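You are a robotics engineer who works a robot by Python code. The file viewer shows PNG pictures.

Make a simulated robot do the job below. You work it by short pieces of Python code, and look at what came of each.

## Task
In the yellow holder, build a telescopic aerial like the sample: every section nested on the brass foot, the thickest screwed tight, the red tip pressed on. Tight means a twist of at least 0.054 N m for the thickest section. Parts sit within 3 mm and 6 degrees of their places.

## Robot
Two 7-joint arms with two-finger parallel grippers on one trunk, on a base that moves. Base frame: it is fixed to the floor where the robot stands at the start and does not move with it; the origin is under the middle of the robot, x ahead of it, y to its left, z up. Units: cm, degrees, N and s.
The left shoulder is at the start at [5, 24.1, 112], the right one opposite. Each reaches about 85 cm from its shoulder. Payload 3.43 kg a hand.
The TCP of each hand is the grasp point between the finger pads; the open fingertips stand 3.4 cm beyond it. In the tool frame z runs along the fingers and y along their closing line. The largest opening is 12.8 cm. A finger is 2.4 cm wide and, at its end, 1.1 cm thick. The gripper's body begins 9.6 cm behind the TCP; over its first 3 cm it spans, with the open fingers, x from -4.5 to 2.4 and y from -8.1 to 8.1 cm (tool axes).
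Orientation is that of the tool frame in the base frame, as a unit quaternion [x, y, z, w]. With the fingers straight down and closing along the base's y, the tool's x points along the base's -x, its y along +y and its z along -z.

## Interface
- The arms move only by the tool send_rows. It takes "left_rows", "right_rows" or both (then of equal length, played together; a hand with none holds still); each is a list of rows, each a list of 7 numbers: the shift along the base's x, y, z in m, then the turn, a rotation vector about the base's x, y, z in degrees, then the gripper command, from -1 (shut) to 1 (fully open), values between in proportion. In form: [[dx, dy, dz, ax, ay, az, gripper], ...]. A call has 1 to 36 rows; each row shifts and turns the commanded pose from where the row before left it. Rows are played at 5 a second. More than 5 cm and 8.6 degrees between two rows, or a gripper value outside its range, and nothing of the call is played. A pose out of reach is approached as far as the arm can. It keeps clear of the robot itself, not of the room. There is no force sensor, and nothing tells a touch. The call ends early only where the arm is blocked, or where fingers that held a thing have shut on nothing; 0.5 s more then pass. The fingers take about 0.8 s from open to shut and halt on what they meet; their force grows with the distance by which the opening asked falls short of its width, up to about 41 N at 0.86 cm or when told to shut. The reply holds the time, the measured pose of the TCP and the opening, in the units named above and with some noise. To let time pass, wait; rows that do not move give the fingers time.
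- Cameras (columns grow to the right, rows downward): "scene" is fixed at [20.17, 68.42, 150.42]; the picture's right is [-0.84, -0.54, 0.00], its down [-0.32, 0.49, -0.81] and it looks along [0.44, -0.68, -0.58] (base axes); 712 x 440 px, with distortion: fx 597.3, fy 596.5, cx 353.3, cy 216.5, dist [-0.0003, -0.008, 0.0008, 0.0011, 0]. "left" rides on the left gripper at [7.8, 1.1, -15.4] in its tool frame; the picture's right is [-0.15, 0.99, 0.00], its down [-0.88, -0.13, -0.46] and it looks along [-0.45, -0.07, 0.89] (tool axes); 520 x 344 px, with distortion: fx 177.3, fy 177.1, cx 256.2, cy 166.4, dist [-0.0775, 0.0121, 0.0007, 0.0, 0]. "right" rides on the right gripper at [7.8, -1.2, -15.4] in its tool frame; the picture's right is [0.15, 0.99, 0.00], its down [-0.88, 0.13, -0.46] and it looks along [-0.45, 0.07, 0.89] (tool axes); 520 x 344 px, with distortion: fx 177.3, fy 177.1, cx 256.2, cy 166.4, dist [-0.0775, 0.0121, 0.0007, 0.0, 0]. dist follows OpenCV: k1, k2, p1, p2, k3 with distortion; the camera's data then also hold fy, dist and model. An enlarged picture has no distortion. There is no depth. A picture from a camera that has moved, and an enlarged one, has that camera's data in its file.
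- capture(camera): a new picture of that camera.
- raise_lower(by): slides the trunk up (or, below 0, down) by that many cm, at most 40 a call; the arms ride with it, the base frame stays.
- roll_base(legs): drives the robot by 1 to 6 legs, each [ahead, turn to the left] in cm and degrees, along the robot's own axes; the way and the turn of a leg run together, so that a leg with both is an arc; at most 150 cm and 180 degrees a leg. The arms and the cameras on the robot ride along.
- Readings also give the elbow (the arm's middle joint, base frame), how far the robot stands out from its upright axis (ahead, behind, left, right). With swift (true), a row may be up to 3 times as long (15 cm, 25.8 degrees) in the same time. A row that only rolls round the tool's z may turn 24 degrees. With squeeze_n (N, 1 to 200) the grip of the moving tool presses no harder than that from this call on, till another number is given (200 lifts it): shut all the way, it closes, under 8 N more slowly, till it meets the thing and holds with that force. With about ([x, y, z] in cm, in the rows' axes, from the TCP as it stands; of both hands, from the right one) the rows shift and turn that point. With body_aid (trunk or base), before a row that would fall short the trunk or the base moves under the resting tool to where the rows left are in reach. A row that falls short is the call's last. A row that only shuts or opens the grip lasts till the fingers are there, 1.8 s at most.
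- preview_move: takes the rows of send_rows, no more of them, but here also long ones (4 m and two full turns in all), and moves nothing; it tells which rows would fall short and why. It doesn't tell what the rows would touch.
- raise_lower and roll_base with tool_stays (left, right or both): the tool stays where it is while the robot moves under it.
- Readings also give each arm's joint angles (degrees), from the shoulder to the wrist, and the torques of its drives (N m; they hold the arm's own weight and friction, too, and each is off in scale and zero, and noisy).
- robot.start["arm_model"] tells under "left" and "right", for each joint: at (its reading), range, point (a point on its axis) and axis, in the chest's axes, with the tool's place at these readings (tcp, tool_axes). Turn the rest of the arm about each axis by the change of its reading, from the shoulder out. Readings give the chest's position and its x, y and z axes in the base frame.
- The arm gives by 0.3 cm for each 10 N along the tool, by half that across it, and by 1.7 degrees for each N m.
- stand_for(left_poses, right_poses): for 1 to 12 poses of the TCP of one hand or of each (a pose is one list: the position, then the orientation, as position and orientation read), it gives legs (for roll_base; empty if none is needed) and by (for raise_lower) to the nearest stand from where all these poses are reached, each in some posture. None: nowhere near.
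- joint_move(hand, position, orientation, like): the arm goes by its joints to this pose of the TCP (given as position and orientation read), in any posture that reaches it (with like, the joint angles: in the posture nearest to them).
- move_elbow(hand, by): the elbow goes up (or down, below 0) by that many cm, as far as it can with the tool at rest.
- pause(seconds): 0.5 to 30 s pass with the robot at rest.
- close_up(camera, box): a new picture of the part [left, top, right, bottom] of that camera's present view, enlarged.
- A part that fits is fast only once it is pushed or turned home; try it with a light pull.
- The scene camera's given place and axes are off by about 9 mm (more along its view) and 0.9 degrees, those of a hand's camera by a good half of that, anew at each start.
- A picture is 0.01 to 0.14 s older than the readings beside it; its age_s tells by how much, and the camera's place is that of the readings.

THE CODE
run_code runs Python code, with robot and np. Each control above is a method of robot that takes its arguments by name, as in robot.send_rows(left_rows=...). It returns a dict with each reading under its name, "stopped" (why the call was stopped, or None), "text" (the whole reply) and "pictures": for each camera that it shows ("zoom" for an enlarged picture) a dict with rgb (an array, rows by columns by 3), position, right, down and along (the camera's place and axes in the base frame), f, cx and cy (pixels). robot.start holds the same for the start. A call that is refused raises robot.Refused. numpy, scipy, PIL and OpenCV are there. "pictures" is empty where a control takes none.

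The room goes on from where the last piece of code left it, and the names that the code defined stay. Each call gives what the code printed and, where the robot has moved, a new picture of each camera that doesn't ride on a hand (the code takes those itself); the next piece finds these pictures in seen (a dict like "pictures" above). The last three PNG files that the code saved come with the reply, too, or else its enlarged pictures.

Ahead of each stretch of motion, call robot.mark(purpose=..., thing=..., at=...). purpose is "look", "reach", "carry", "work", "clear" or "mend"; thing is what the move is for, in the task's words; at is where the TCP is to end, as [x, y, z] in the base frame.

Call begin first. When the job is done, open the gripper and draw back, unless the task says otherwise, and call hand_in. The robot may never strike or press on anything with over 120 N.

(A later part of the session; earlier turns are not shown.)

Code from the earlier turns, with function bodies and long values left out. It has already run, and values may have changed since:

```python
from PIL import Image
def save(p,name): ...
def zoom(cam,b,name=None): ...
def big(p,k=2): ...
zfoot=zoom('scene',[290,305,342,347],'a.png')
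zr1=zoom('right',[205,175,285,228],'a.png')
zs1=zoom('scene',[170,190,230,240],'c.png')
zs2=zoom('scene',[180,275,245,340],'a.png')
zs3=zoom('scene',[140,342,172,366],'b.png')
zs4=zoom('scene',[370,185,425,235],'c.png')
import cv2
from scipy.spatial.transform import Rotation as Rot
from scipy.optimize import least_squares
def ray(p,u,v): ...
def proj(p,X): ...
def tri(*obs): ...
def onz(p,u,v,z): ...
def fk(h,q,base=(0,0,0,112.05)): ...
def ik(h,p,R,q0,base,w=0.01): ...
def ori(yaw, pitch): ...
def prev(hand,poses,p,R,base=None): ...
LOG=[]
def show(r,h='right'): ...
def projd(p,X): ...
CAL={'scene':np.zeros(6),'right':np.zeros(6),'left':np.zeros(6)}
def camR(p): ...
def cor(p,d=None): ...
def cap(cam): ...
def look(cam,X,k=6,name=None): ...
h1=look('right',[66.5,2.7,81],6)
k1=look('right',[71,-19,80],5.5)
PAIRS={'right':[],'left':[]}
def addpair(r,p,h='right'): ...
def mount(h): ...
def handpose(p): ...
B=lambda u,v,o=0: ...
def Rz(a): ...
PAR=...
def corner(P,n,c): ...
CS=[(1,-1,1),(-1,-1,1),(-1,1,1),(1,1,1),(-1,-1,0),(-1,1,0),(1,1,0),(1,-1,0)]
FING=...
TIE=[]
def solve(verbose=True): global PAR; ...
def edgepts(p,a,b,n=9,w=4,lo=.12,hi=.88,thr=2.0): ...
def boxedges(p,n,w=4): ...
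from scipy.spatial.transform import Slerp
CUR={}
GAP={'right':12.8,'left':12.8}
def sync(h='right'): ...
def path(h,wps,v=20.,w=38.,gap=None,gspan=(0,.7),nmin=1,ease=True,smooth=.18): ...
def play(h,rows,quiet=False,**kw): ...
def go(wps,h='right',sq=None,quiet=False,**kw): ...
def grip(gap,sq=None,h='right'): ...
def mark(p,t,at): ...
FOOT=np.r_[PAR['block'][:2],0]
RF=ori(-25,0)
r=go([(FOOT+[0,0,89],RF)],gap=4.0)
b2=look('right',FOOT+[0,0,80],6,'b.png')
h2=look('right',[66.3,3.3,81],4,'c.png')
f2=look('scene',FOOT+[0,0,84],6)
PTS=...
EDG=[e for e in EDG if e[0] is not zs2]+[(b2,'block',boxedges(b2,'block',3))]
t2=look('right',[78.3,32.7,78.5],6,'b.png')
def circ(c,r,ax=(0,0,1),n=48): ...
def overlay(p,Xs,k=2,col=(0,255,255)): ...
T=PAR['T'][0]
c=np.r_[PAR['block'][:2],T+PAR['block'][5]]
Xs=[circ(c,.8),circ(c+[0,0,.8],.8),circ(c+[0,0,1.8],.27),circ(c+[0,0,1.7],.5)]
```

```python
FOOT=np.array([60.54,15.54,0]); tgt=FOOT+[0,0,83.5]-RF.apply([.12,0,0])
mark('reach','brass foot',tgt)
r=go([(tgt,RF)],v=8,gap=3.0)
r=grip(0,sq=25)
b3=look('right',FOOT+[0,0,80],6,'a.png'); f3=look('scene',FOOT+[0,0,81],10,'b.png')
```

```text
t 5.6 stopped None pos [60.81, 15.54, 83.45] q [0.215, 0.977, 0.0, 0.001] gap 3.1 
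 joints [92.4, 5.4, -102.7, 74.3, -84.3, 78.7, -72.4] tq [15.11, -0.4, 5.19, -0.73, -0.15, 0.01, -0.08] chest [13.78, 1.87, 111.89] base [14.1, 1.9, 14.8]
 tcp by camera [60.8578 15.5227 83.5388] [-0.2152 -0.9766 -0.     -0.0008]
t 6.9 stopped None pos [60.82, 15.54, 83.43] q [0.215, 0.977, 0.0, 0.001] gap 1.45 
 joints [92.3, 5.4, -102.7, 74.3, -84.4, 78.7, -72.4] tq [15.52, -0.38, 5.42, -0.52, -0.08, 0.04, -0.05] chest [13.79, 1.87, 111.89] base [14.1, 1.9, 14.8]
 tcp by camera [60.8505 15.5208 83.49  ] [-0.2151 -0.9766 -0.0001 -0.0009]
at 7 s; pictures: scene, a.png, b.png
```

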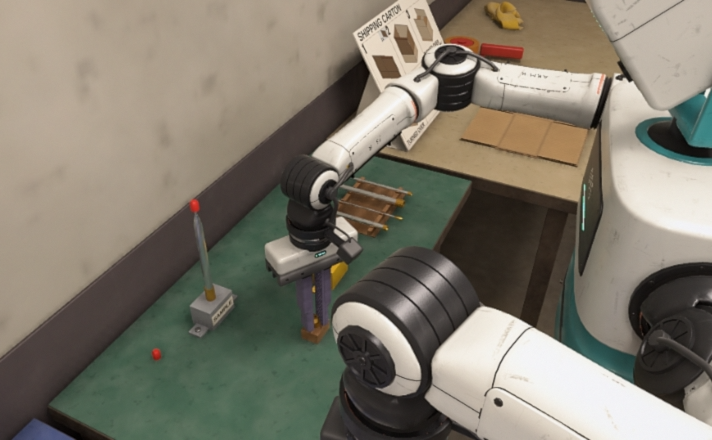

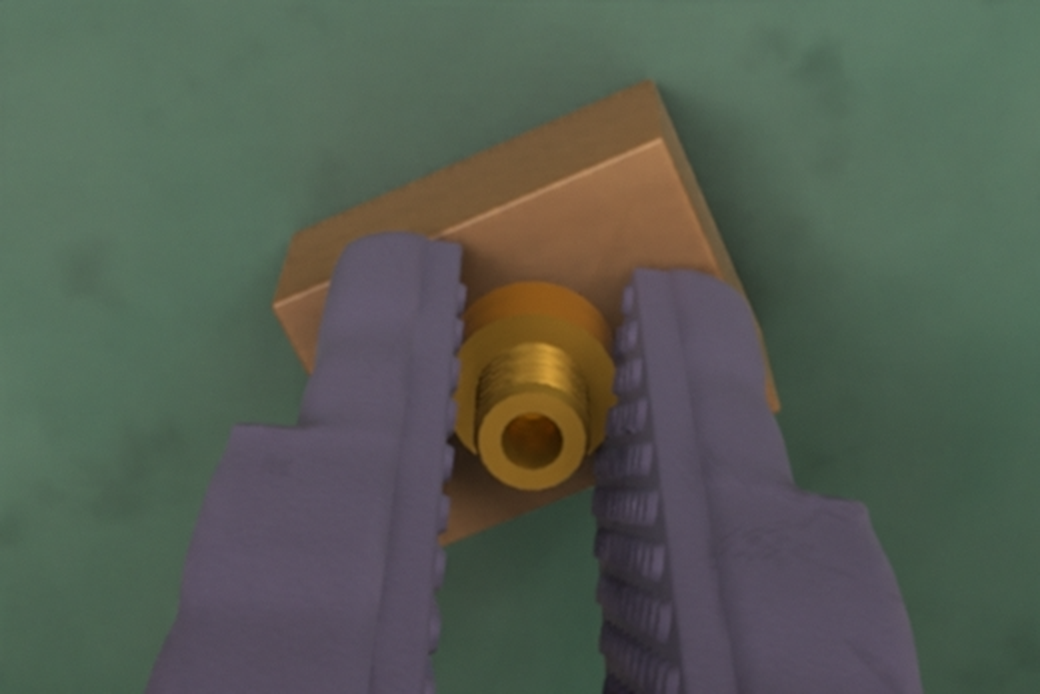

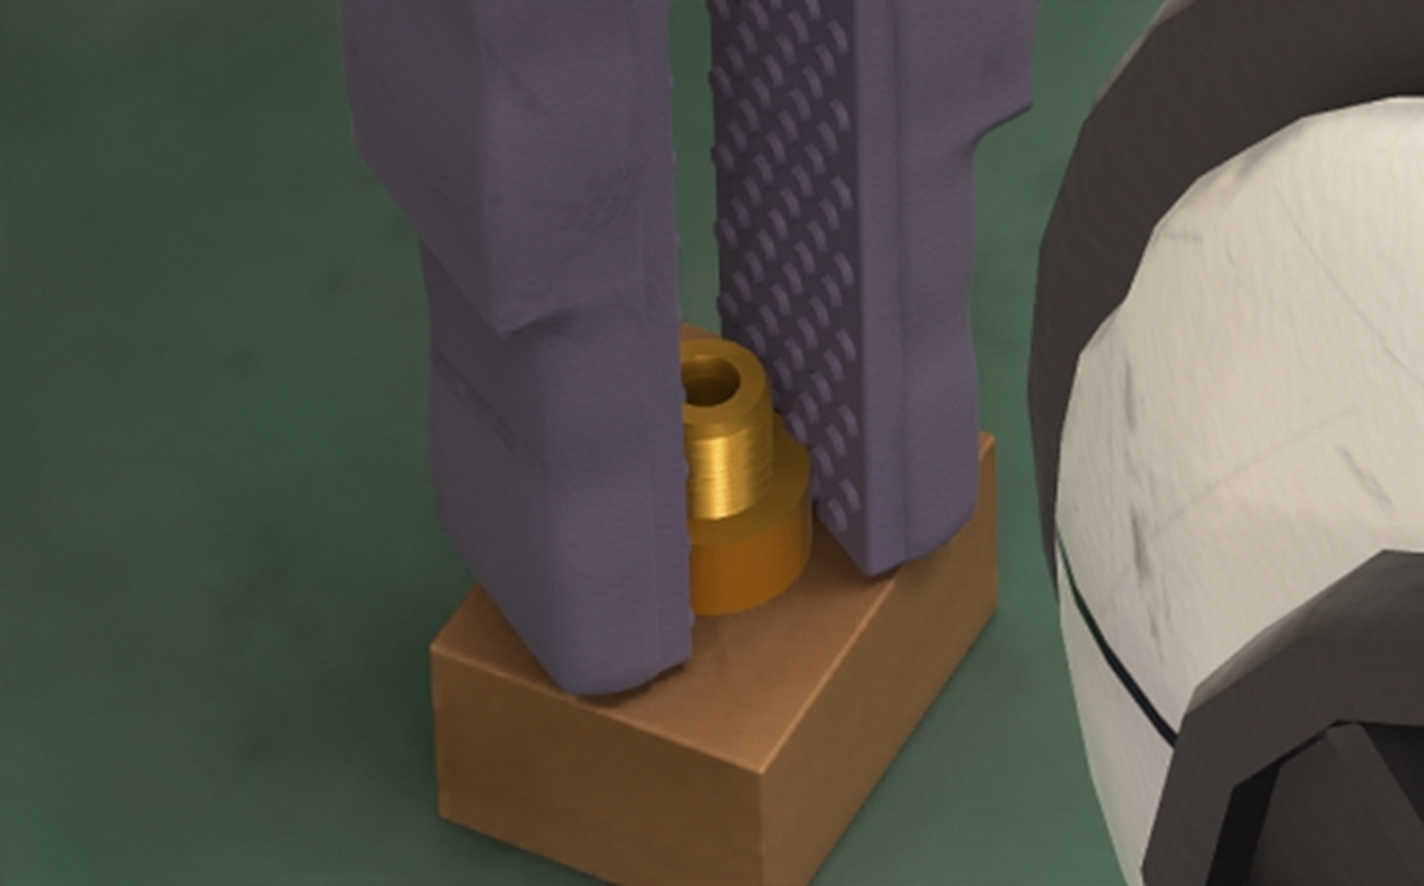

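```python
def path(h,wps,v=20.,w=38.,gap=None,gspan=(0,.7),nmin=1,ramp=.5):
    P=[CUR[h][0]]+[np.array(a[0],float) for a in wps]; R=[CUR[h][1]]; V=[a[2] if len(a)>2 else v for a in wps]
    for a in wps: R.append(R[-1] if a[1] is None else a[1])
    T=np.r_[0,np.cumsum([max(np.linalg.norm(P[i+1]-P[i])/V[i],np.degrees((R[i+1]*R[i].inv()).magnitude())/w,1e-3) for i in range(len(wps))])]
    P=np.array(P); S=Slerp(T,Rot.concatenate(R)); ramp=min(ramp,T[-1])
    n=max(nmin,int(np.ceil((T[-1]+ramp)/.2))); ts=np.linspace(0,T[-1]+ramp,n+1); PP=[];RR=[]
    for t in ts:
        tt=np.clip(t-np.linspace(0,ramp,15),0,T[-1]); PP.append(np.mean([np.interp(tt,T,P[:,k]) for k in range(3)],1)); RR.append(S(tt).mean())
    g1=GAP[h] if gap is None else gap; rows=[]
    for i in range(n):
        g=GAP[h]+(g1-GAP[h])*np.clip(((i+1)/n-gspan[0])/(gspan[1]-gspan[0]),0,1)
        rows.append([*map(float,(PP[i+1]-PP[i])/100),*map(float,(RR[i+1]*RR[i].inv()).as_rotvec(degrees=True)),float(np.clip(g/6.4-1,-1,1))])
    return rows,g1
print('foot top',tri((cor(f3),*B(708,380)),(cor(b3),*B(532,440))), onz(cor(b3),*B(532,440),81.705))
print([proj(cor(b3),corner(PAR,'block',c))*2+.5 for c in CS[1:6]])
HOLD=np.r_[PAR['hold'][:2],0]; p,R=CUR['right']; off=p-FOOT; off[2]=0
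tgt=HOLD+off+[0,0,87.9]; print(tgt)
mark('carry','brass foot',tgt)
r=go([(p+[0,0,2.5],None,4),(p+[0,0,5],None,10),(tgt+[0,0,.5],None,16),(tgt,None,4)])
h4=look('right',HOLD+[0,0,82],4.5,'a.png'); f4=look('scene',HOLD+[0,0,83],10,'b.png'); g4=look('scene',FOOT+[0,0,80],10,'c.png')
```

```text
foot top (array([60.5825, 15.6066, 81.8141]), [0.076, 0.076]) [60.7138 15.6017 81.705 ]
[array([263.2741, 291.9659]), array([651.9352, 123.4976]), array([770.916, 396.738]), array([284.9414, 222.5133]), array([642.0643,  65.6045])]
[66.4845  3.1236 87.9   ]
t 9.6 stopped None pos [66.27, 3.1, 87.85] q [0.215, 0.977, 0.0, 0.001] gap 1.46 
 joints [96.8, 26.3, -100.6, 85.1, -83.3, 83.0, -82.6] tq [15.03, -0.34, 6.18, -0.89, -0.07, 0.05, -0.01] chest [13.79, 1.87, 111.89] base [14.1, 1.9, 14.8]
 tcp by camera [66.1603  3.1157 87.9203] [-0.2153 -0.9765  0.0002 -0.0008]
at 10 s; pictures: scene, a.png, b.png, c.png
```

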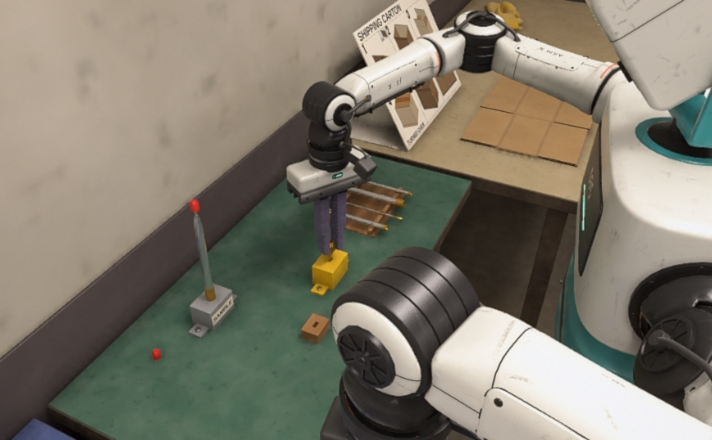

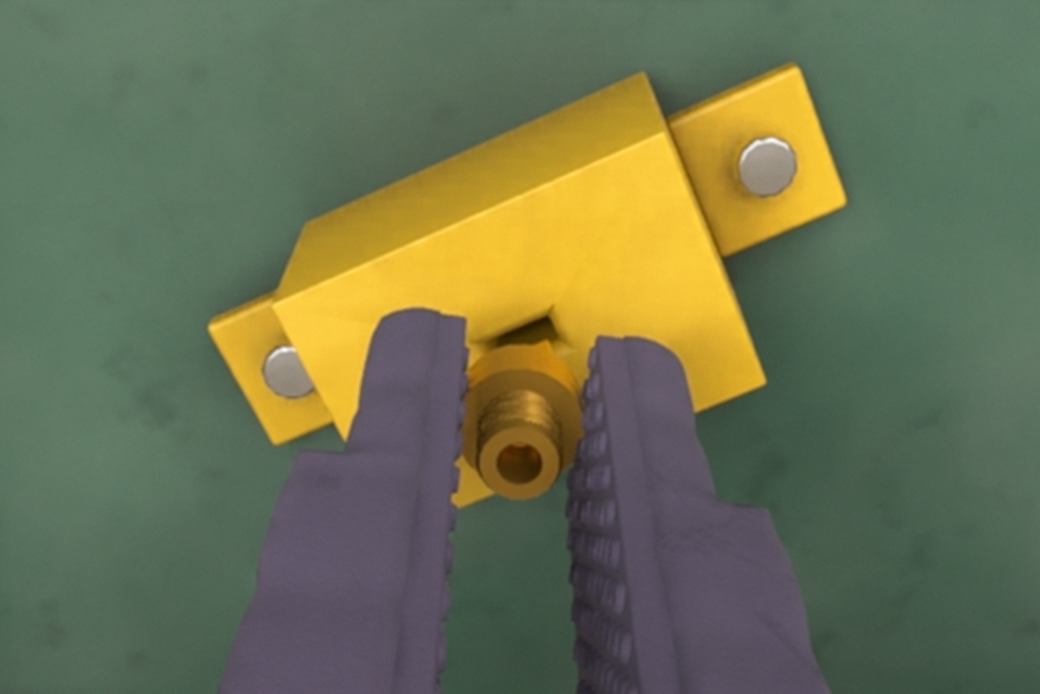

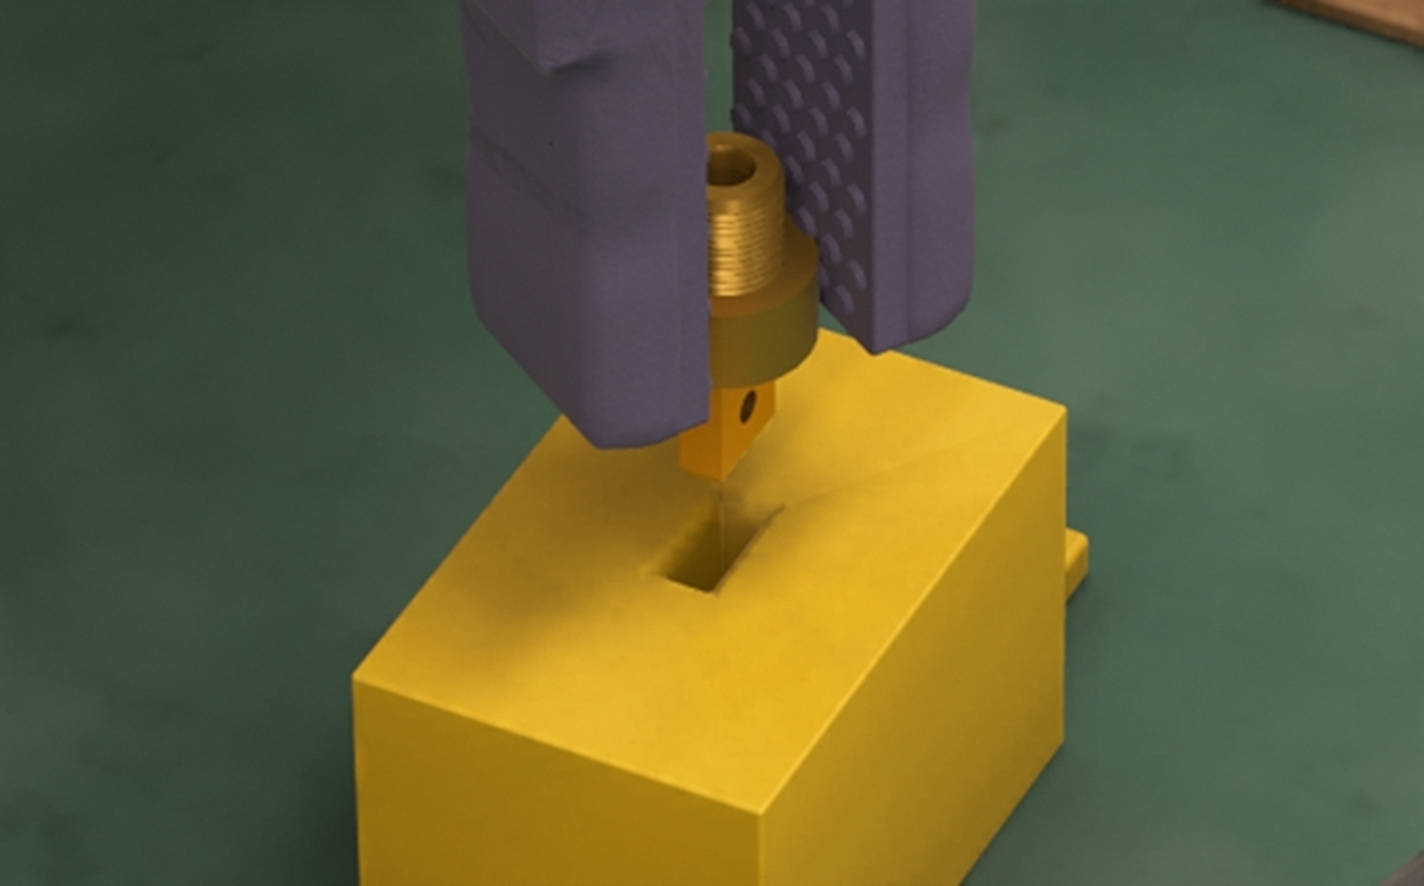

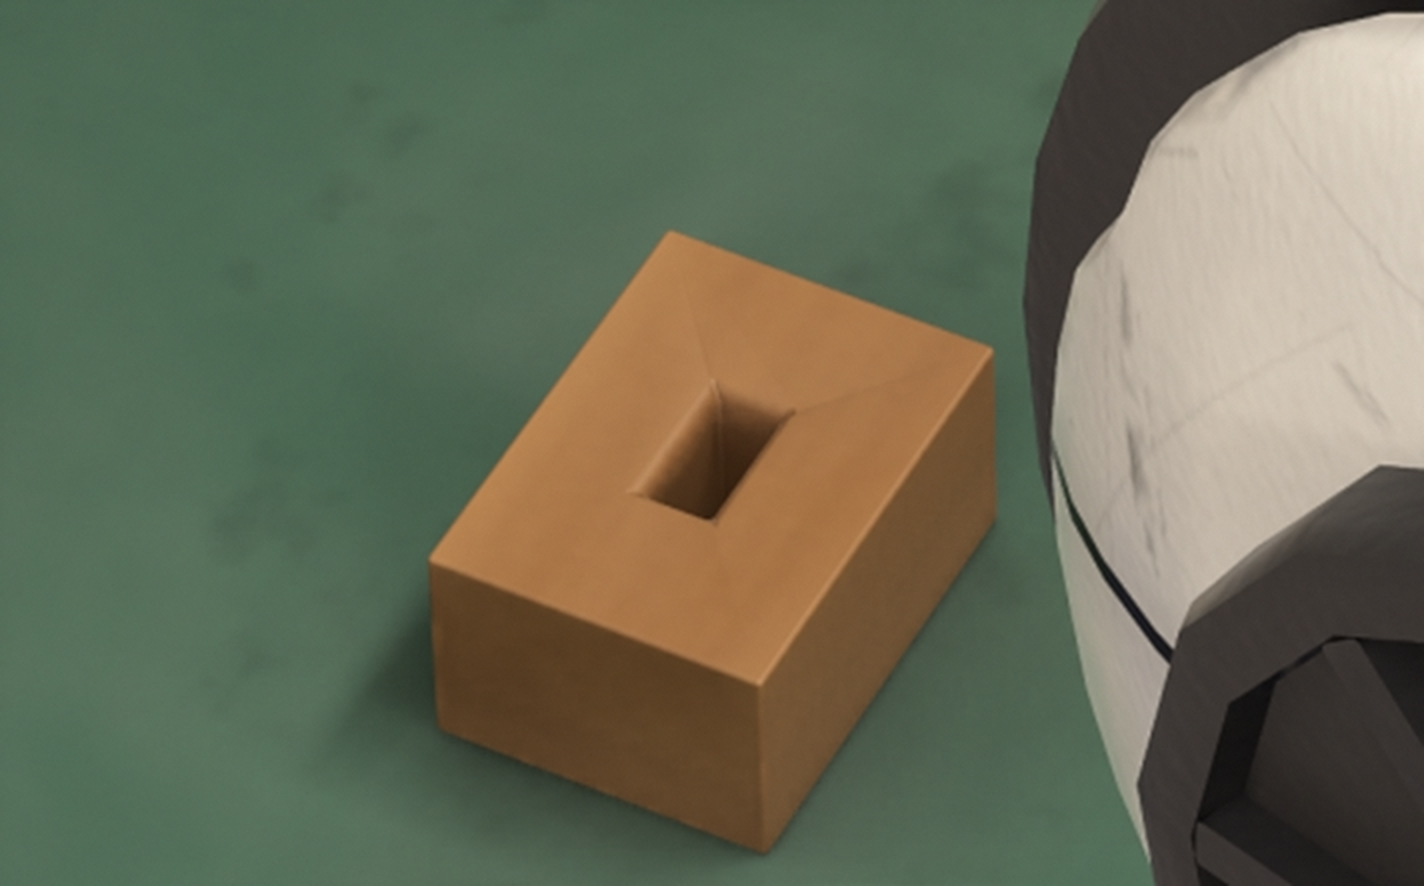

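```python
def nz(P,p):
    k='n%s%d'%(p['cam'],p.get('pose',-1)); return P[k] if k in P else np.zeros(6)
def cor(p,d=None):
    d=CAL[p['cam']]+nz(PAR,p) if d is None else d
    if '_R' not in p: p['_R']=camR(p)
    R=p['_R']; q={k:v for k,v in p.items() if k!='_R'}; q['position']=p['position']+R@d[:3]; R=R@cv2.Rodrigues(np.radians(d[3:]))[0]
    q['right'],q['down'],q['along']=R.T; return q
MOUNT={h:(np.array([7.8,-1.17 if h=='right' else 1.14,-15.4]),mount(h)[1].as_matrix()) for h in PAIRS}
def hp(p,P=None):
    q=cor(p,nz(PAR if P is None else P,p)); t,R=MOUNT[p['cam']]; Rh=np.c_[q['right'],q['down'],q['along']]@R.T; return q['position']-Rh@t,Rh
NS=np.array([.07,.07,.07,.1,.1,.1])
def solve(verbose=True,free=None):
    ks=list(PAR) if free is None else free; sz=np.cumsum([0]+[len(PAR[k]) for k in ks]); un=lambda x:{**PAR,**{k:x[sz[i]:sz[i+1]] for i,k in enumerate(ks)}}
    cc=lambda P,p:cor(p,P[p['cam']]+nz(P,p))
    use=lambda *ps: free is None or any('n%s%d'%(p['cam'],p['pose']) in free for p in ps)
    def f(x,rep=False):
        P=un(x); o=[P['scene']/[.6,.6,.9,.6,.6,.6],P['right']/.35,(P['fw']-[1.2,3.4,0,0.08])/[.05,.04,.03,.05],(P['hold'][3:]-[4,6,4])/.01,(P['samp'][3:]-[4,6,4])/.03,(P['block'][3:]-[3,4,2])/.02,(np.array([P['samp'][2],P['block'][2]])-P['hold'][2])/.05]
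        if 'left' in P: o.append(P['left']/.35)
        o+=[P[k]/NS for k in ks if k[0]=='n']; n0=len(o); nm=[]
        for p,n,uv in PTS:
            if not use(p): continue
            q=cc(P,p); o.append(np.concatenate([proj(q,corner(P,n,c))-u for c,u in zip(CS,uv) if u is not None])); nm.append(('pt',p['cam'],p['pose'],n))
        for p,ph,g,l in FING:
            if not use(ph): continue
            t,R=hp(ph,P); q=cc(P,p); o.append(np.concatenate([proj(q,t+R@[sx*P['fw'][0]+P['fw'][2],sy*(g/2+P['fw'][3]),P['fw'][1]])-u for sx,sy,u in l])); nm.append(('fing',p['cam'],p['pose']))
        for p,n,es in EDG:
            if not use(p): continue
            q=cc(P,p); rr=[]
            for c1,c2,uv in es:
                a,b=proj(q,np.array([corner(P,n,c1),corner(P,n,c2)])); d=(b-a)/np.linalg.norm(b-a); rr.append((uv-a)@[-d[1],d[0]]/0.5)
            o.append(np.concatenate(rr)); nm.append(('edge',p['cam'],p['pose'],n,len(es)))
        for obs in TIE:
            if not use(*[p for p,_ in obs]): continue
            oo=[(cc(P,p),*uv) for p,uv in obs]; X,_=tri(*oo); o.append(np.concatenate([proj(q,X)-[u,v] for q,u,v in oo])); nm.append(('tie',))
        if rep:
            for a,b in zip(nm,o[n0:]): print(*a,round(float(np.sqrt(np.mean(b**2))),2),end='; ')
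            print()
        return np.concatenate(o)
    s=least_squares(f,np.concatenate([PAR[k] for k in ks]),loss='soft_l1',f_scale=2,x_scale='jac',max_nfev=25); PAR.update(un(s.x))
    sd=un(np.sqrt(np.diag(np.linalg.pinv(s.jac.T@s.jac))))
    for k in CAL:
        if k in PAR: CAL[k]=PAR[k].copy()
    if verbose:
        f(s.x,True)
        for k in ks: print(k,PAR[k].round(3),'+-',sd[k].round(3))
def newpose(p): k='n%s%d'%(p['cam'],p['pose']); PAR.setdefault(k,np.zeros(6)); return k
newpose(b3);newpose(h4)
PTS+=[(b3,'block',[None,B(273,304),B(661,138),B(780,410),B(293,235),B(652,80)]),(h4,'hold',[None,B(271,303),B(664,130),B(766,383),B(304,224),B(644,71)]),
(f4,'hold',[None,B(1067,406),B(761,813),B(352,677),B(1063,741)]),(g4,'block',[B(669,230),B(994,349),B(760,685),B(429,558),B(997,517),B(766,855),B(438,727)])]
FING+=[(b3,b3,1.46,[(1,-1,B(462,244)),(1,1,B(636,268))]),(f3,b3,1.46,[(1,-1,B(868,577)),(1,1,B(692,655))]),(h4,h4,1.46,[(1,-1,B(466,317)),(1,1,B(598,336))]),(f4,h4,1.46,[(1,-1,B(874,355)),(1,1,B(709,421))])]
TIE+=[[(f3,B(708,380)),(b3,B(532,440))],[(f4,B(725,164)),(h4,B(519.5,462))]]
solve()
for p,l in ((zr1,robot.start),(h1,LOG[0]),(b2,LOG[1]),(b3,LOG[3]),(h4,LOG[4])): print(hp(p)[0],l['right_position'],Rot.from_matrix(hp(p)[1]).as_quat())
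ft=tri((cor(f4),*B(725,164)),(cor(h4),*B(519.5,462))); print('foot top',ft, tri((cor(f3),*B(708,380)),(cor(b3),*B(532,440))))
print('tang corner',tri((cor(f4),*B(722,481)),(cor(h4),*B(548,339))))
for z in (83.1,83.2): print([onz(cor(f4),*B(*u),z) for u in ((681,467),(722,481),(776,409))])
```

```text
pt scene 0 hold 1.17; pt right 0 hold 1.37; pt right 1 hold 0.59; pt scene 0 samp 1.11; pt right 1 samp 0.64; pt scene 0 block 0.87; pt right 2 block 0.62; pt right 2 hold 0.44; pt scene 2 block 0.6; pt right 4 block 0.54; pt right 5 hold 0.51; pt scene 5 hold 0.39; pt scene 5 block 0.4; fing right 0 1.2; fing right 0 0.97; fing scene 0 0.83; fing scene 1 0.48; fing right 2 0.59; fing scene 2 0.27; fing right 4 0.41; fing scene 4 0.97; fing right 5 0.53; fing scene 5 0.54; edge scene 0 hold 6 0.49; edge right 0 hold 6 0.61; edge right 1 hold 6 0.57; edge right 1 samp 5 0.54; edge scene 0 block 6 0.71; edge right 2 block 6 0.38; tie 0.01; tie 0.02; tie 0.27; 
scene [-0.261 -0.851 -0.221 -1.207  0.382 -0.703] +- [0.17  0.15  0.114 0.081 0.097 0.058]
right [ 0.098 -0.209  0.268 -0.253  0.196  0.343] +- [0.033 0.046 0.048 0.088 0.089 0.073]
T [77.888] +- [0.059]
hold [66.338  3.122  7.398  3.998  5.997  3.992] +- [0.052 0.044 0.098 0.006 0.007 0.009]
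samp [77.112 21.676  7.384  3.99   5.997  3.967] +- [0.066 0.056 0.108 0.016 0.015 0.019]
block [60.698 15.517  7.39   2.988  3.989  1.979] +- [0.054 0.043 0.099 0.005 0.006 0.01 ]
fw [1.192 3.398 0.008 0.089] +- [0.009 0.04  0.03  0.006]
nright0 [ 0.006  0.043 -0.037  0.025 -0.02  -0.015] +- [0.06  0.055 0.048 0.072 0.073 0.081]
nright1 [-0.037 -0.066 -0.069 -0.077 -0.07   0.033] +- [0.057 0.048 0.043 0.072 0.076 0.071]
nright2 [ 0.041  0.024 -0.019  0.04   0.062  0.014] +- [0.048 0.048 0.042 0.077 0.081 0.066]
nright4 [-0.011 -0.104  0.036  0.069 -0.009 -0.018] +- [0.046 0.053 0.045 0.1   0.091 0.092]
nright5 [ 0.039  0.037  0.079 -0.036  0.031 -0.019] +- [0.047 0.047 0.046 0.089 0.089 0.092]
[ 39.8929 -18.5775 108.2598] [39.93, -18.55, 108.24] [-0.0007  1.      0.0001  0.0004]
[ 57.1654  -6.1163 108.2203] [57.11, -6.08, 108.21] [-0.1271  0.9919  0.0005 -0.0002]
[60.5885 15.5447 88.9427] [60.54, 15.51, 88.91] [0.2148 0.9767 0.0004 0.0004]
[60.7754 15.5059 83.4557] [60.82, 15.54, 83.43] [ 0.2149  0.9766 -0.      0.0003]
[66.241   3.1154 87.9442] [66.27, 3.1, 87.85] [ 0.2151  0.9766 -0.      0.0011]
foot top (array([66.1424,  3.154 , 86.2539]), [0.007, 0.007]) (array([60.6848, 15.5492, 81.746 ]), [0.001, 0.001])
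tang corner (array([65.8992,  3.6206, 83.1276]), [0.004, 0.004])
[array([66.3159,  3.6392, 83.1   ]), array([65.9131,  3.5943, 83.1   ]), array([66.067 ,  2.5369, 83.1   ])]
[array([66.2488,  3.7341, 83.2   ]), array([65.8465,  3.6893, 83.2   ]), array([66.0002,  2.6334, 83.2   ])]
at 10 s; pictures: none, as the robot has not moved
```

```python
def rel(d,h='right',rot=None,**kw):
    return go([(CUR[h][0]+np.array(d,float),None if rot is None else rot*CUR[h][1])],h=h,**kw)
mark('carry','brass foot',[66.4,3.1,85.35])
r=rel([.16,0,-1.05],v=3,ramp=.3)
h5=look('right',HOLD+[0,0,82],4.5,'a.png'); f5=look('scene',HOLD+[0,0,83],14,'b.png')
```

```text
t 10.8 stopped None pos [66.36, 3.29, 86.96] q [0.215, 0.977, 0.0, 0.001] gap 1.46 
 joints [96.5, 25.7, -102.3, 84.7, -83.3, 81.2, -82.7] tq [15.2, 0.08, 5.86, -0.54, -0.16, -0.06, -0.03] chest [13.87, 1.67, 112.0] base [14.1, 1.9, 14.8]
 tcp by camera [66.3915  3.3293 86.7847] [-0.2148 -0.9767 -0.0004 -0.0003]
at 11 s; pictures: scene, a.png, b.png
```

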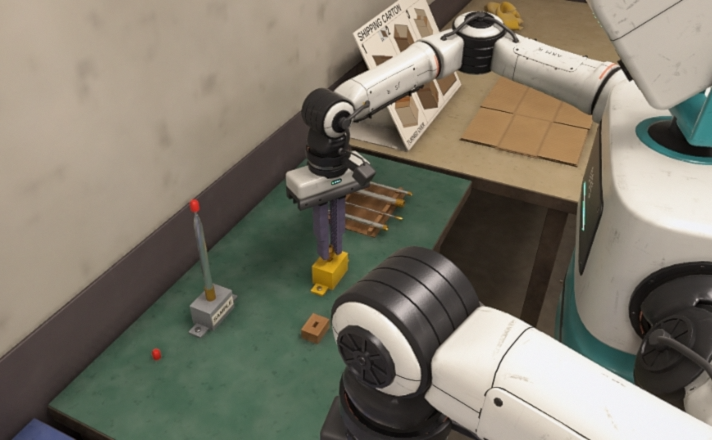

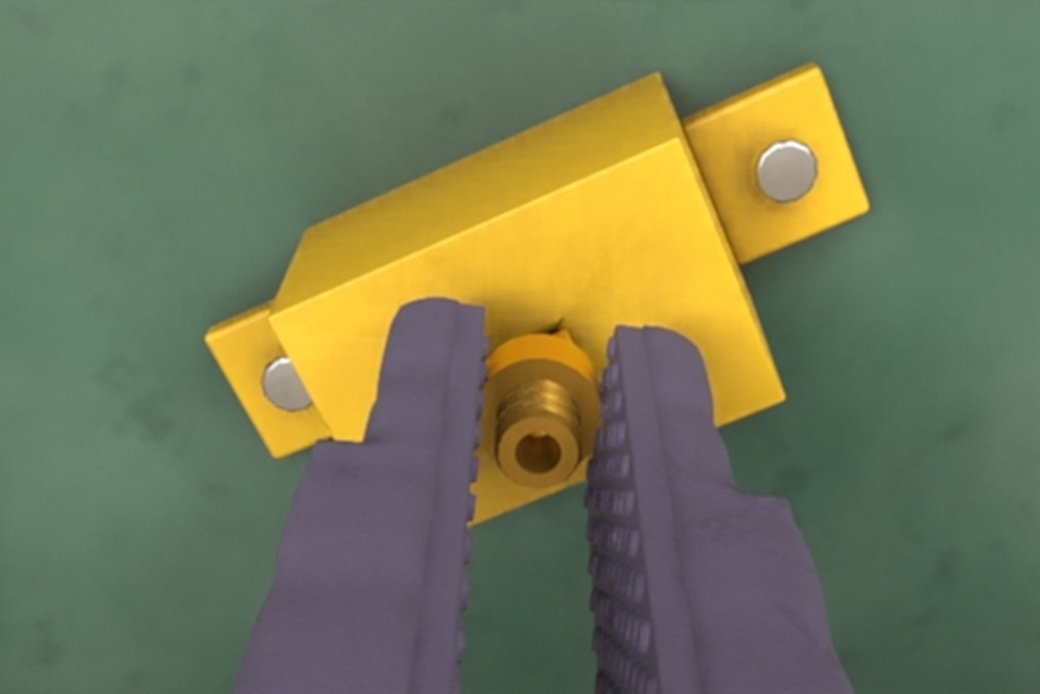

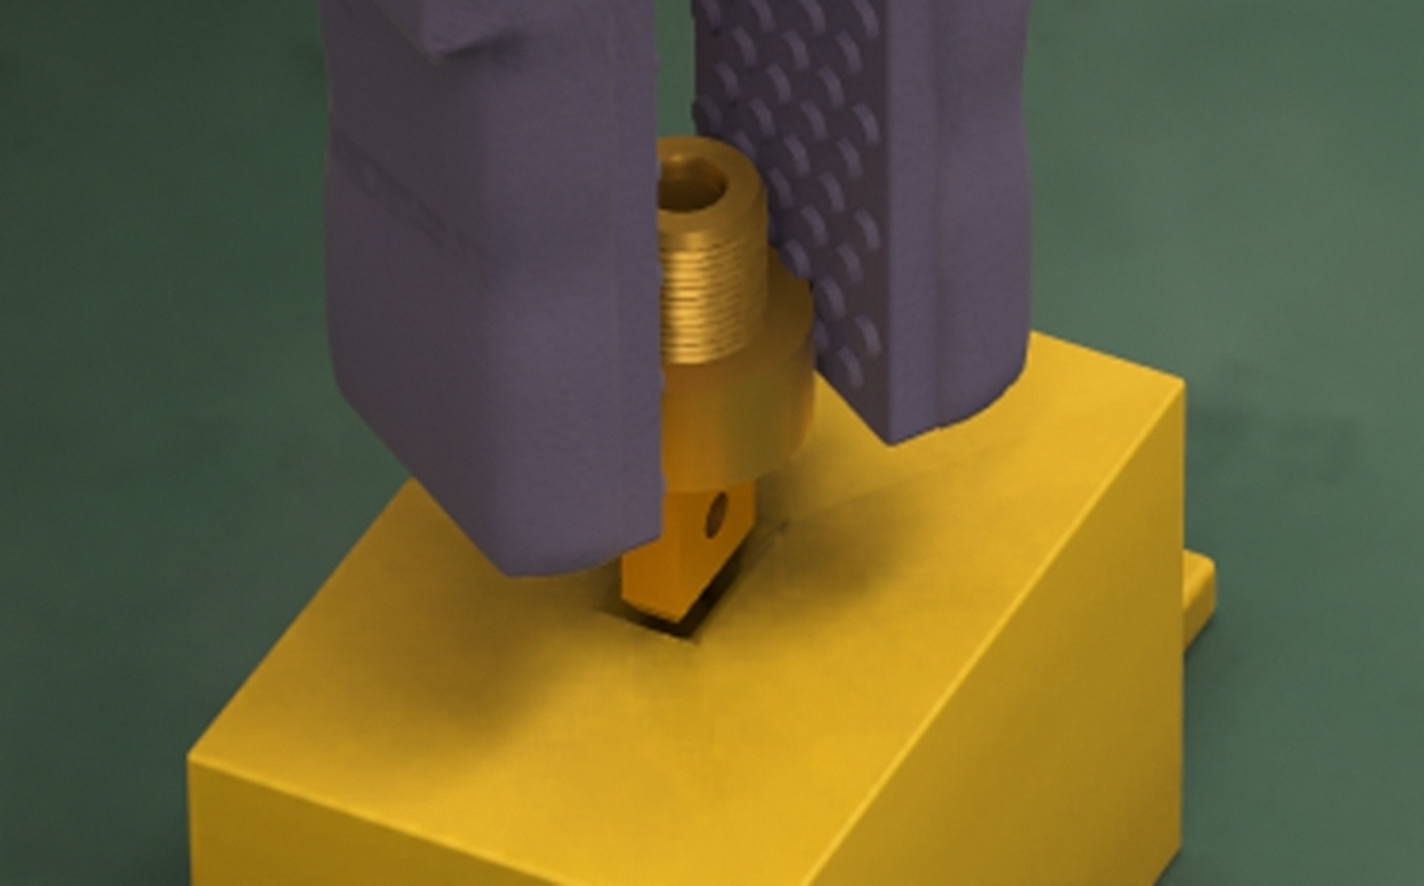

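```python
PTS.append((h5,'hold',[None,B(268,318),B(679,135),B(786,399),B(305,229),B(658,71)])); TIE.append([(f5,B(686,182)),(h5,B(538,452))]); TIE.append([(f5,B(677,622)),(h5,B(566.5,329))])
solve(free=[newpose(h5)])
print(hp(h5)[0]); print('foot top',tri((cor(f5),*B(686,182)),(cor(h5),*B(538,452))))
tc=tri((cor(f5),*B(677,622)),(cor(h5),*B(566.5,329))); print('tang corner',tc)
cs=[onz(cor(f5),*B(*u),tc[0][2]) for u in ((622,600),(677,622),(755,520))]; print(cs,(cs[0]+cs[2])/2,PAR['hold'])
```

```text
pt right 6 hold 0.37; tie 0.1; tie 0.28; 
nright6 [-0.068  0.009 -0.028  0.006 -0.05  -0.012] +- [0.037 0.033 0.054 0.085 0.091 0.09 ]
[66.3595  3.235  86.8504]
foot top (array([66.2568,  3.2687, 85.1606]), [0.002, 0.002])
tang corner (array([66.0347,  3.7371, 82.0082]), [0.006, 0.006])
[array([66.4467,  3.7571, 82.0082]), array([66.0415,  3.7373, 82.0082]), array([66.1859,  2.6642, 82.0082])] [66.3163  3.2106 82.0082] [66.3384  3.1223  7.3982  3.9977  5.9975  3.9925]
at 11 s; pictures: none, as the robot has not moved
```

```python
p=CUR['right'][0]
r=go([(p+[.03,-.1,-.08],None,.5),(p+[.03,-.1,-.55],None,1)],ramp=.2)
h6=look('right',HOLD+[0,0,82],4.5,'a.png'); f6=look('scene',HOLD+[0,0,83],14,'b.png')
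```

```text
t 12.0 stopped None pos [66.46, 3.19, 86.47] q [0.215, 0.977, 0.0, 0.001] gap 1.46 
 joints [96.1, 25.9, -102.5, 84.6, -83.6, 80.8, -82.8] tq [15.54, -0.64, 5.74, -0.71, -0.12, -0.03, 0.01] chest [13.87, 1.67, 112.0] base [14.1, 1.9, 14.8]
 tcp by camera [66.3996  3.0811 86.414 ] [-0.2148 -0.9767 -0.0002 -0.0004]
at 12 s; pictures: scene, a.png, b.png
```

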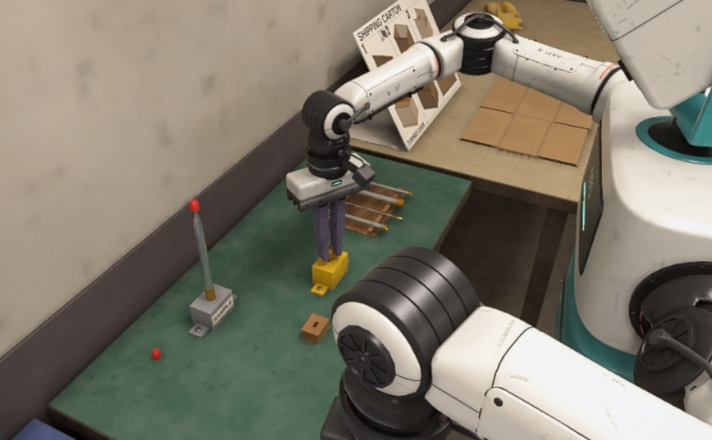

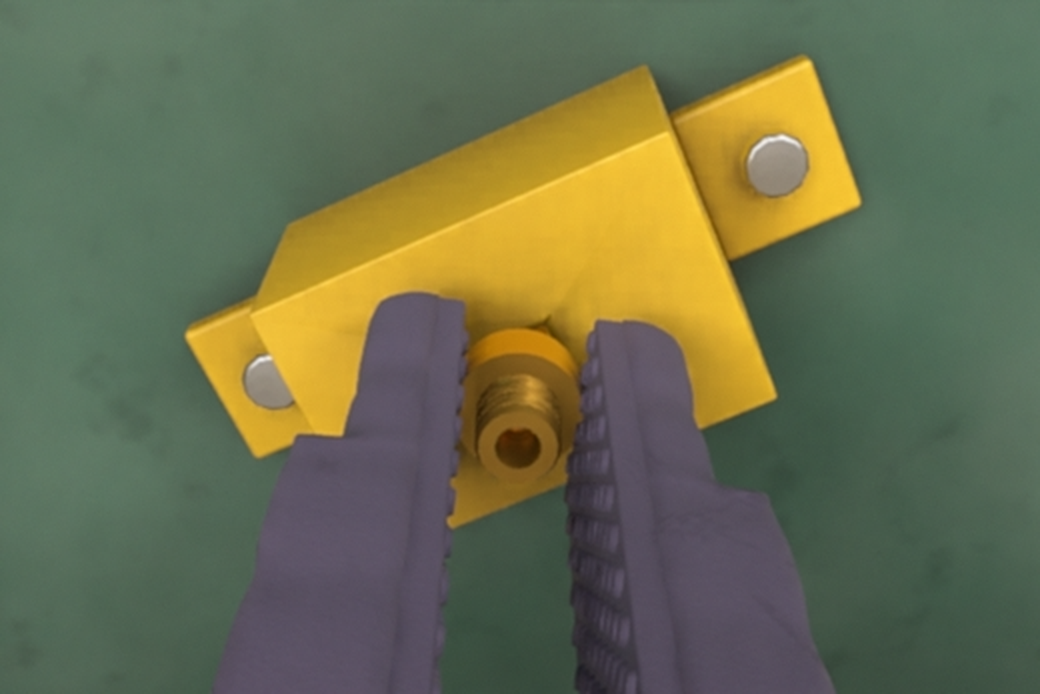

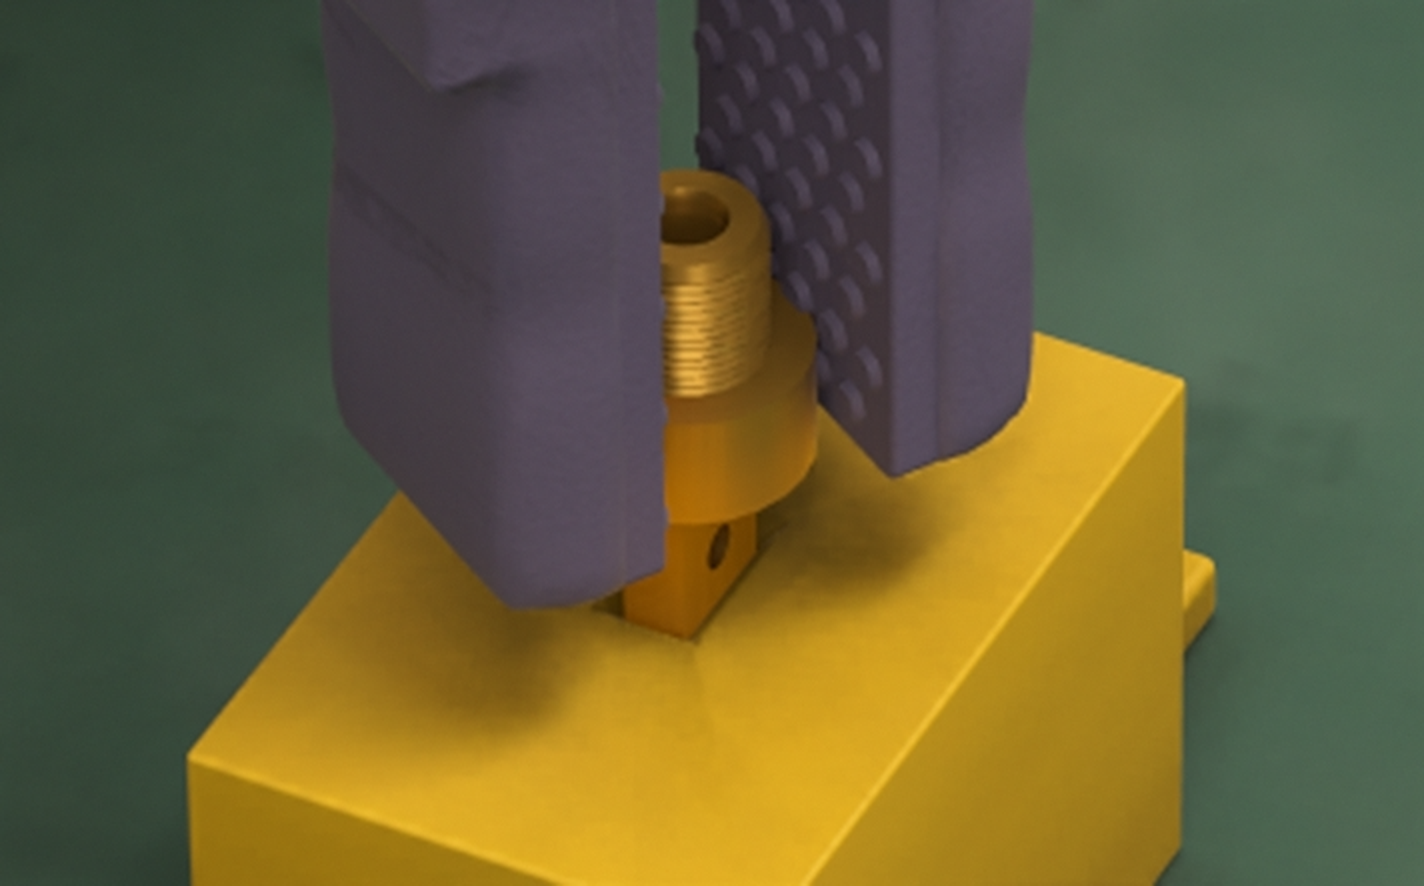

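```python
def wrench(r,r0,h='right'):
    q=np.array(r[h+'_joint angles']); ch=r['chest position']; ax=r['chest axes'][0]; base=(ch[0],ch[1],np.degrees(np.arctan2(ax[1],ax[0])),ch[2])
    P,R,_=fk(h,q,base); J=[]
    for i in range(7):
        d=np.zeros(7); d[i]=.01; P2,R2,_=fk(h,q+d,base); J.append((P2+R2[:,2]*2.5-P-R[:,2]*2.5)/100/np.radians(.01))
    dt=np.array(r[h+'_joint torques'])-np.array(r0[h+'_joint torques']); w=1/np.array([.4,.4,.3,.3,.06,.06,.06])
    return -np.linalg.lstsq(np.array(J)*w[:,None],dt*w,rcond=None)[0]
r0=r
mark('work','brass foot',[66.4,3.1,85.4])
r=rel([.02,0,-1.25],v=1.5,ramp=.2); print(wrench(r,r0))
h7=look('right',HOLD+[0,0,82],4.5,'a.png'); f7=look('scene',HOLD+[0,0,83],14,'b.png')
```

```text
t 13.3 stopped None pos [66.46, 3.11, 85.49] q [0.215, 0.977, 0.0, 0.001] gap 1.46 
 joints [95.0, 25.6, -102.8, 84.2, -84.5, 79.9, -82.9] tq [11.48, -0.61, 4.04, -1.6, -0.51, -0.57, 0.03] chest [13.74, 1.73, 112.15] base [14.1, 1.9, 14.8]
 tcp by camera [66.476   3.1906 85.4357] [-0.2145 -0.9767 -0.0003 -0.0018]
[-2.1781 -1.5152  8.8887]
at 13 s; pictures: scene, a.png, b.png
```

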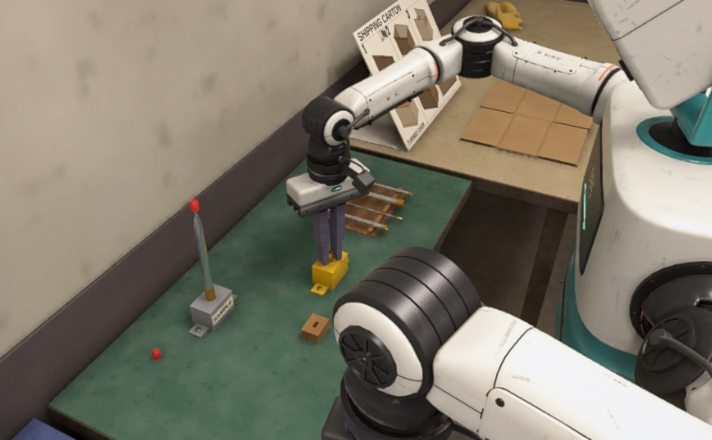

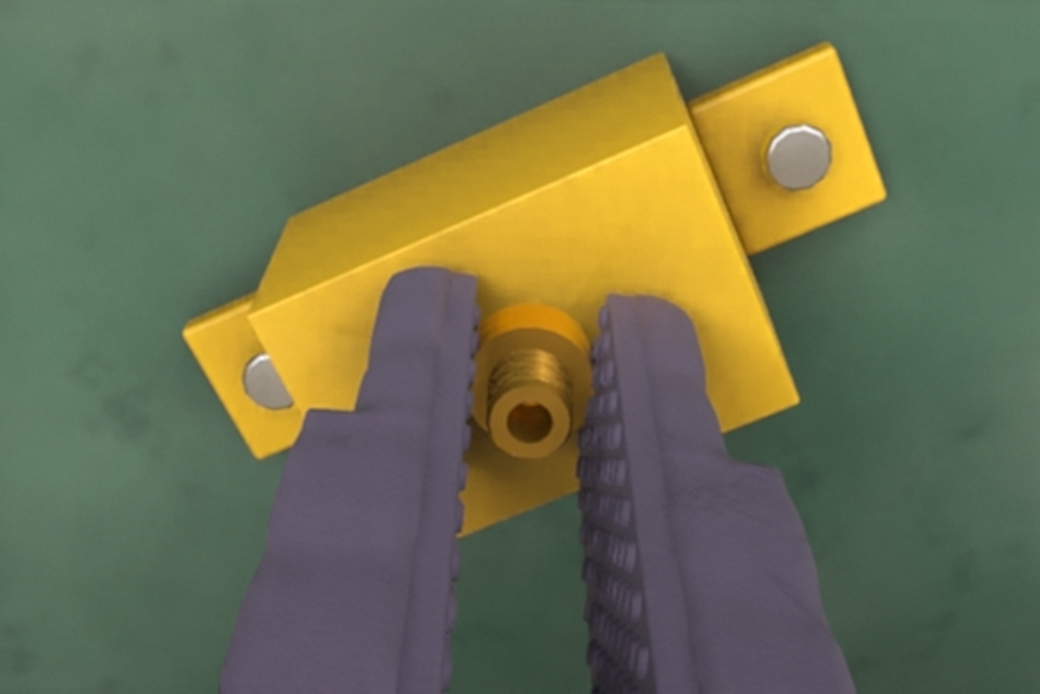

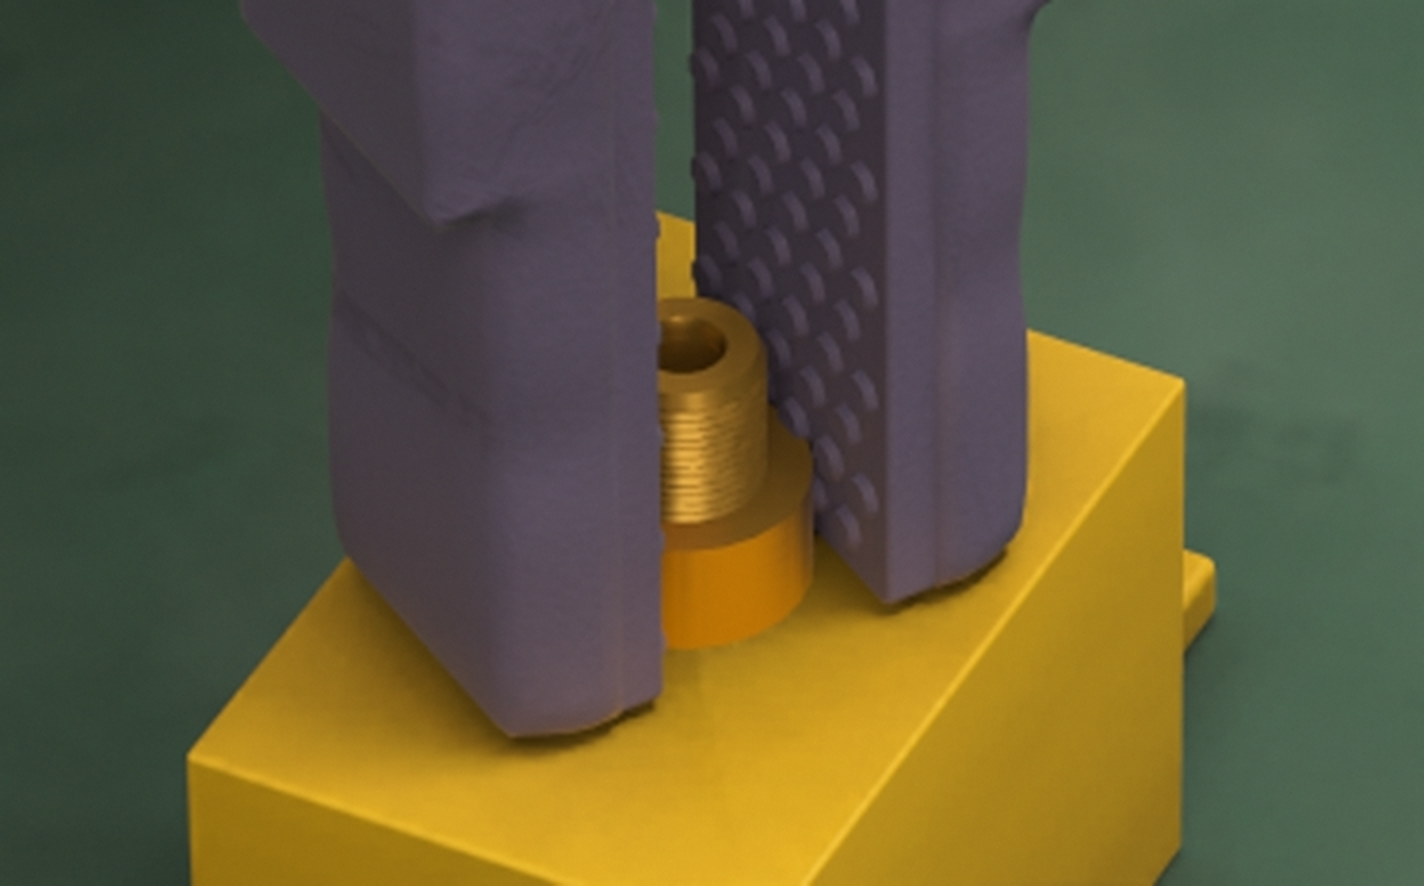

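```python
PTS.append((h7,'hold',[None,B(247,315),B(686,124),B(800,402),B(291,219),B(664,52)])); TIE.append([(f7,B(685,342)),(h7,B(529,422))])
solve(free=[newpose(h7)])
print('foot top',tri((cor(f7),*B(685,342)),(cor(h7),*B(529,422))))
ends={}
for n,a,b,c in (('s2',(479,80),(99,127),B(286,726,694)),('s4',(412,168),(193,132),B(479,780,694)),('s1',(397,300),(286,104),B(682,769,694)),('s3',(263,382),(379,131),B(860,880,694))):
    ends[n]=tri((cor(zs4),*a),(cor(zr1),*b),(cor(k1),*c)); print(n,ends[n])
for n,b in (('s2',(268,82)),('s4',(231,130)),('s1',(149,179)),('s3',(140,241))):
    A=ends[n][0]; Bq=onz(cor(za),*b,A[2]); print(n,Bq,np.linalg.norm(A-Bq),np.degrees(np.arctan2(*(Bq-A)[[1,0]])))
print('plate',tri((cor(za),403,376),(cor(zr1),411,143),(cor(k1),*B(927,950,694))))
print('rail',tri((cor(zs4),122,409),(cor(zr1),413,169),(cor(k1),*B(915,993,694))))
q=cor(zs1); S=np.r_[PAR['samp'][:2],0]
for z in (97,97.5,98,98.5,99,99.5,100,100.5,101,101.5): print(z,proj(q,S+[0,0,z]))
zk=zoom('scene',[312,168,372,222],'a.png'); zk['cam']='scene'; zk['pose']=0
big(zs1).save('b.png')
```

```text
pt right 8 hold 0.46; tie 0.24; 
nright8 [-0.036 -0.    -0.043  0.029 -0.057 -0.028] +- [0.035 0.033 0.052 0.087 0.092 0.09 ]
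foot top (array([66.3685,  3.1382, 83.7221]), [0.005, 0.005])
s2 (array([ 65.5143, -25.8114,  79.6157]), [0.01, 0.013, 0.022])
s4 (array([ 64.9249, -21.397 ,  79.9299]), [0.025, 0.036, 0.043])
s1 (array([ 63.006 , -17.2496,  79.5262]), [0.039, 0.046, 0.044])
s3 (array([ 63.8387, -12.6993,  79.7291]), [0.001, 0.016, 0.017])
s2 [ 80.4331 -23.8145  79.6157] 15.05185907746892 7.623769135754385
s4 [ 79.4121 -19.3349  79.9299] 14.633176794820791 8.101084883384551
s1 [ 80.5634 -14.7915  79.5262] 17.728640630114334 7.970017223784872
s3 [ 78.1356 -10.7075  79.7291] 14.434994436248507 7.931341302334109
plate (array([ 65.4069, -10.7685,  78.2382]), [0.028, 0.008, 0.034])
rail (array([ 66.1706, -10.6339,  79.2934]), [0.023, 0.024, 0.035])
97 [336.1639 304.4722]
97.5 [331.8838 280.7388]
98 [327.5744 256.8427]
98.5 [323.2354 232.7821]
99 [318.8664 208.5556]
99.5 [314.4672 184.1612]
100 [310.0373 159.5972]
100.5 [305.5766 134.8619]
101 [301.0847 109.9535]
101.5 [296.5612  84.8702]
at 13 s; pictures: a.png, b.png
```

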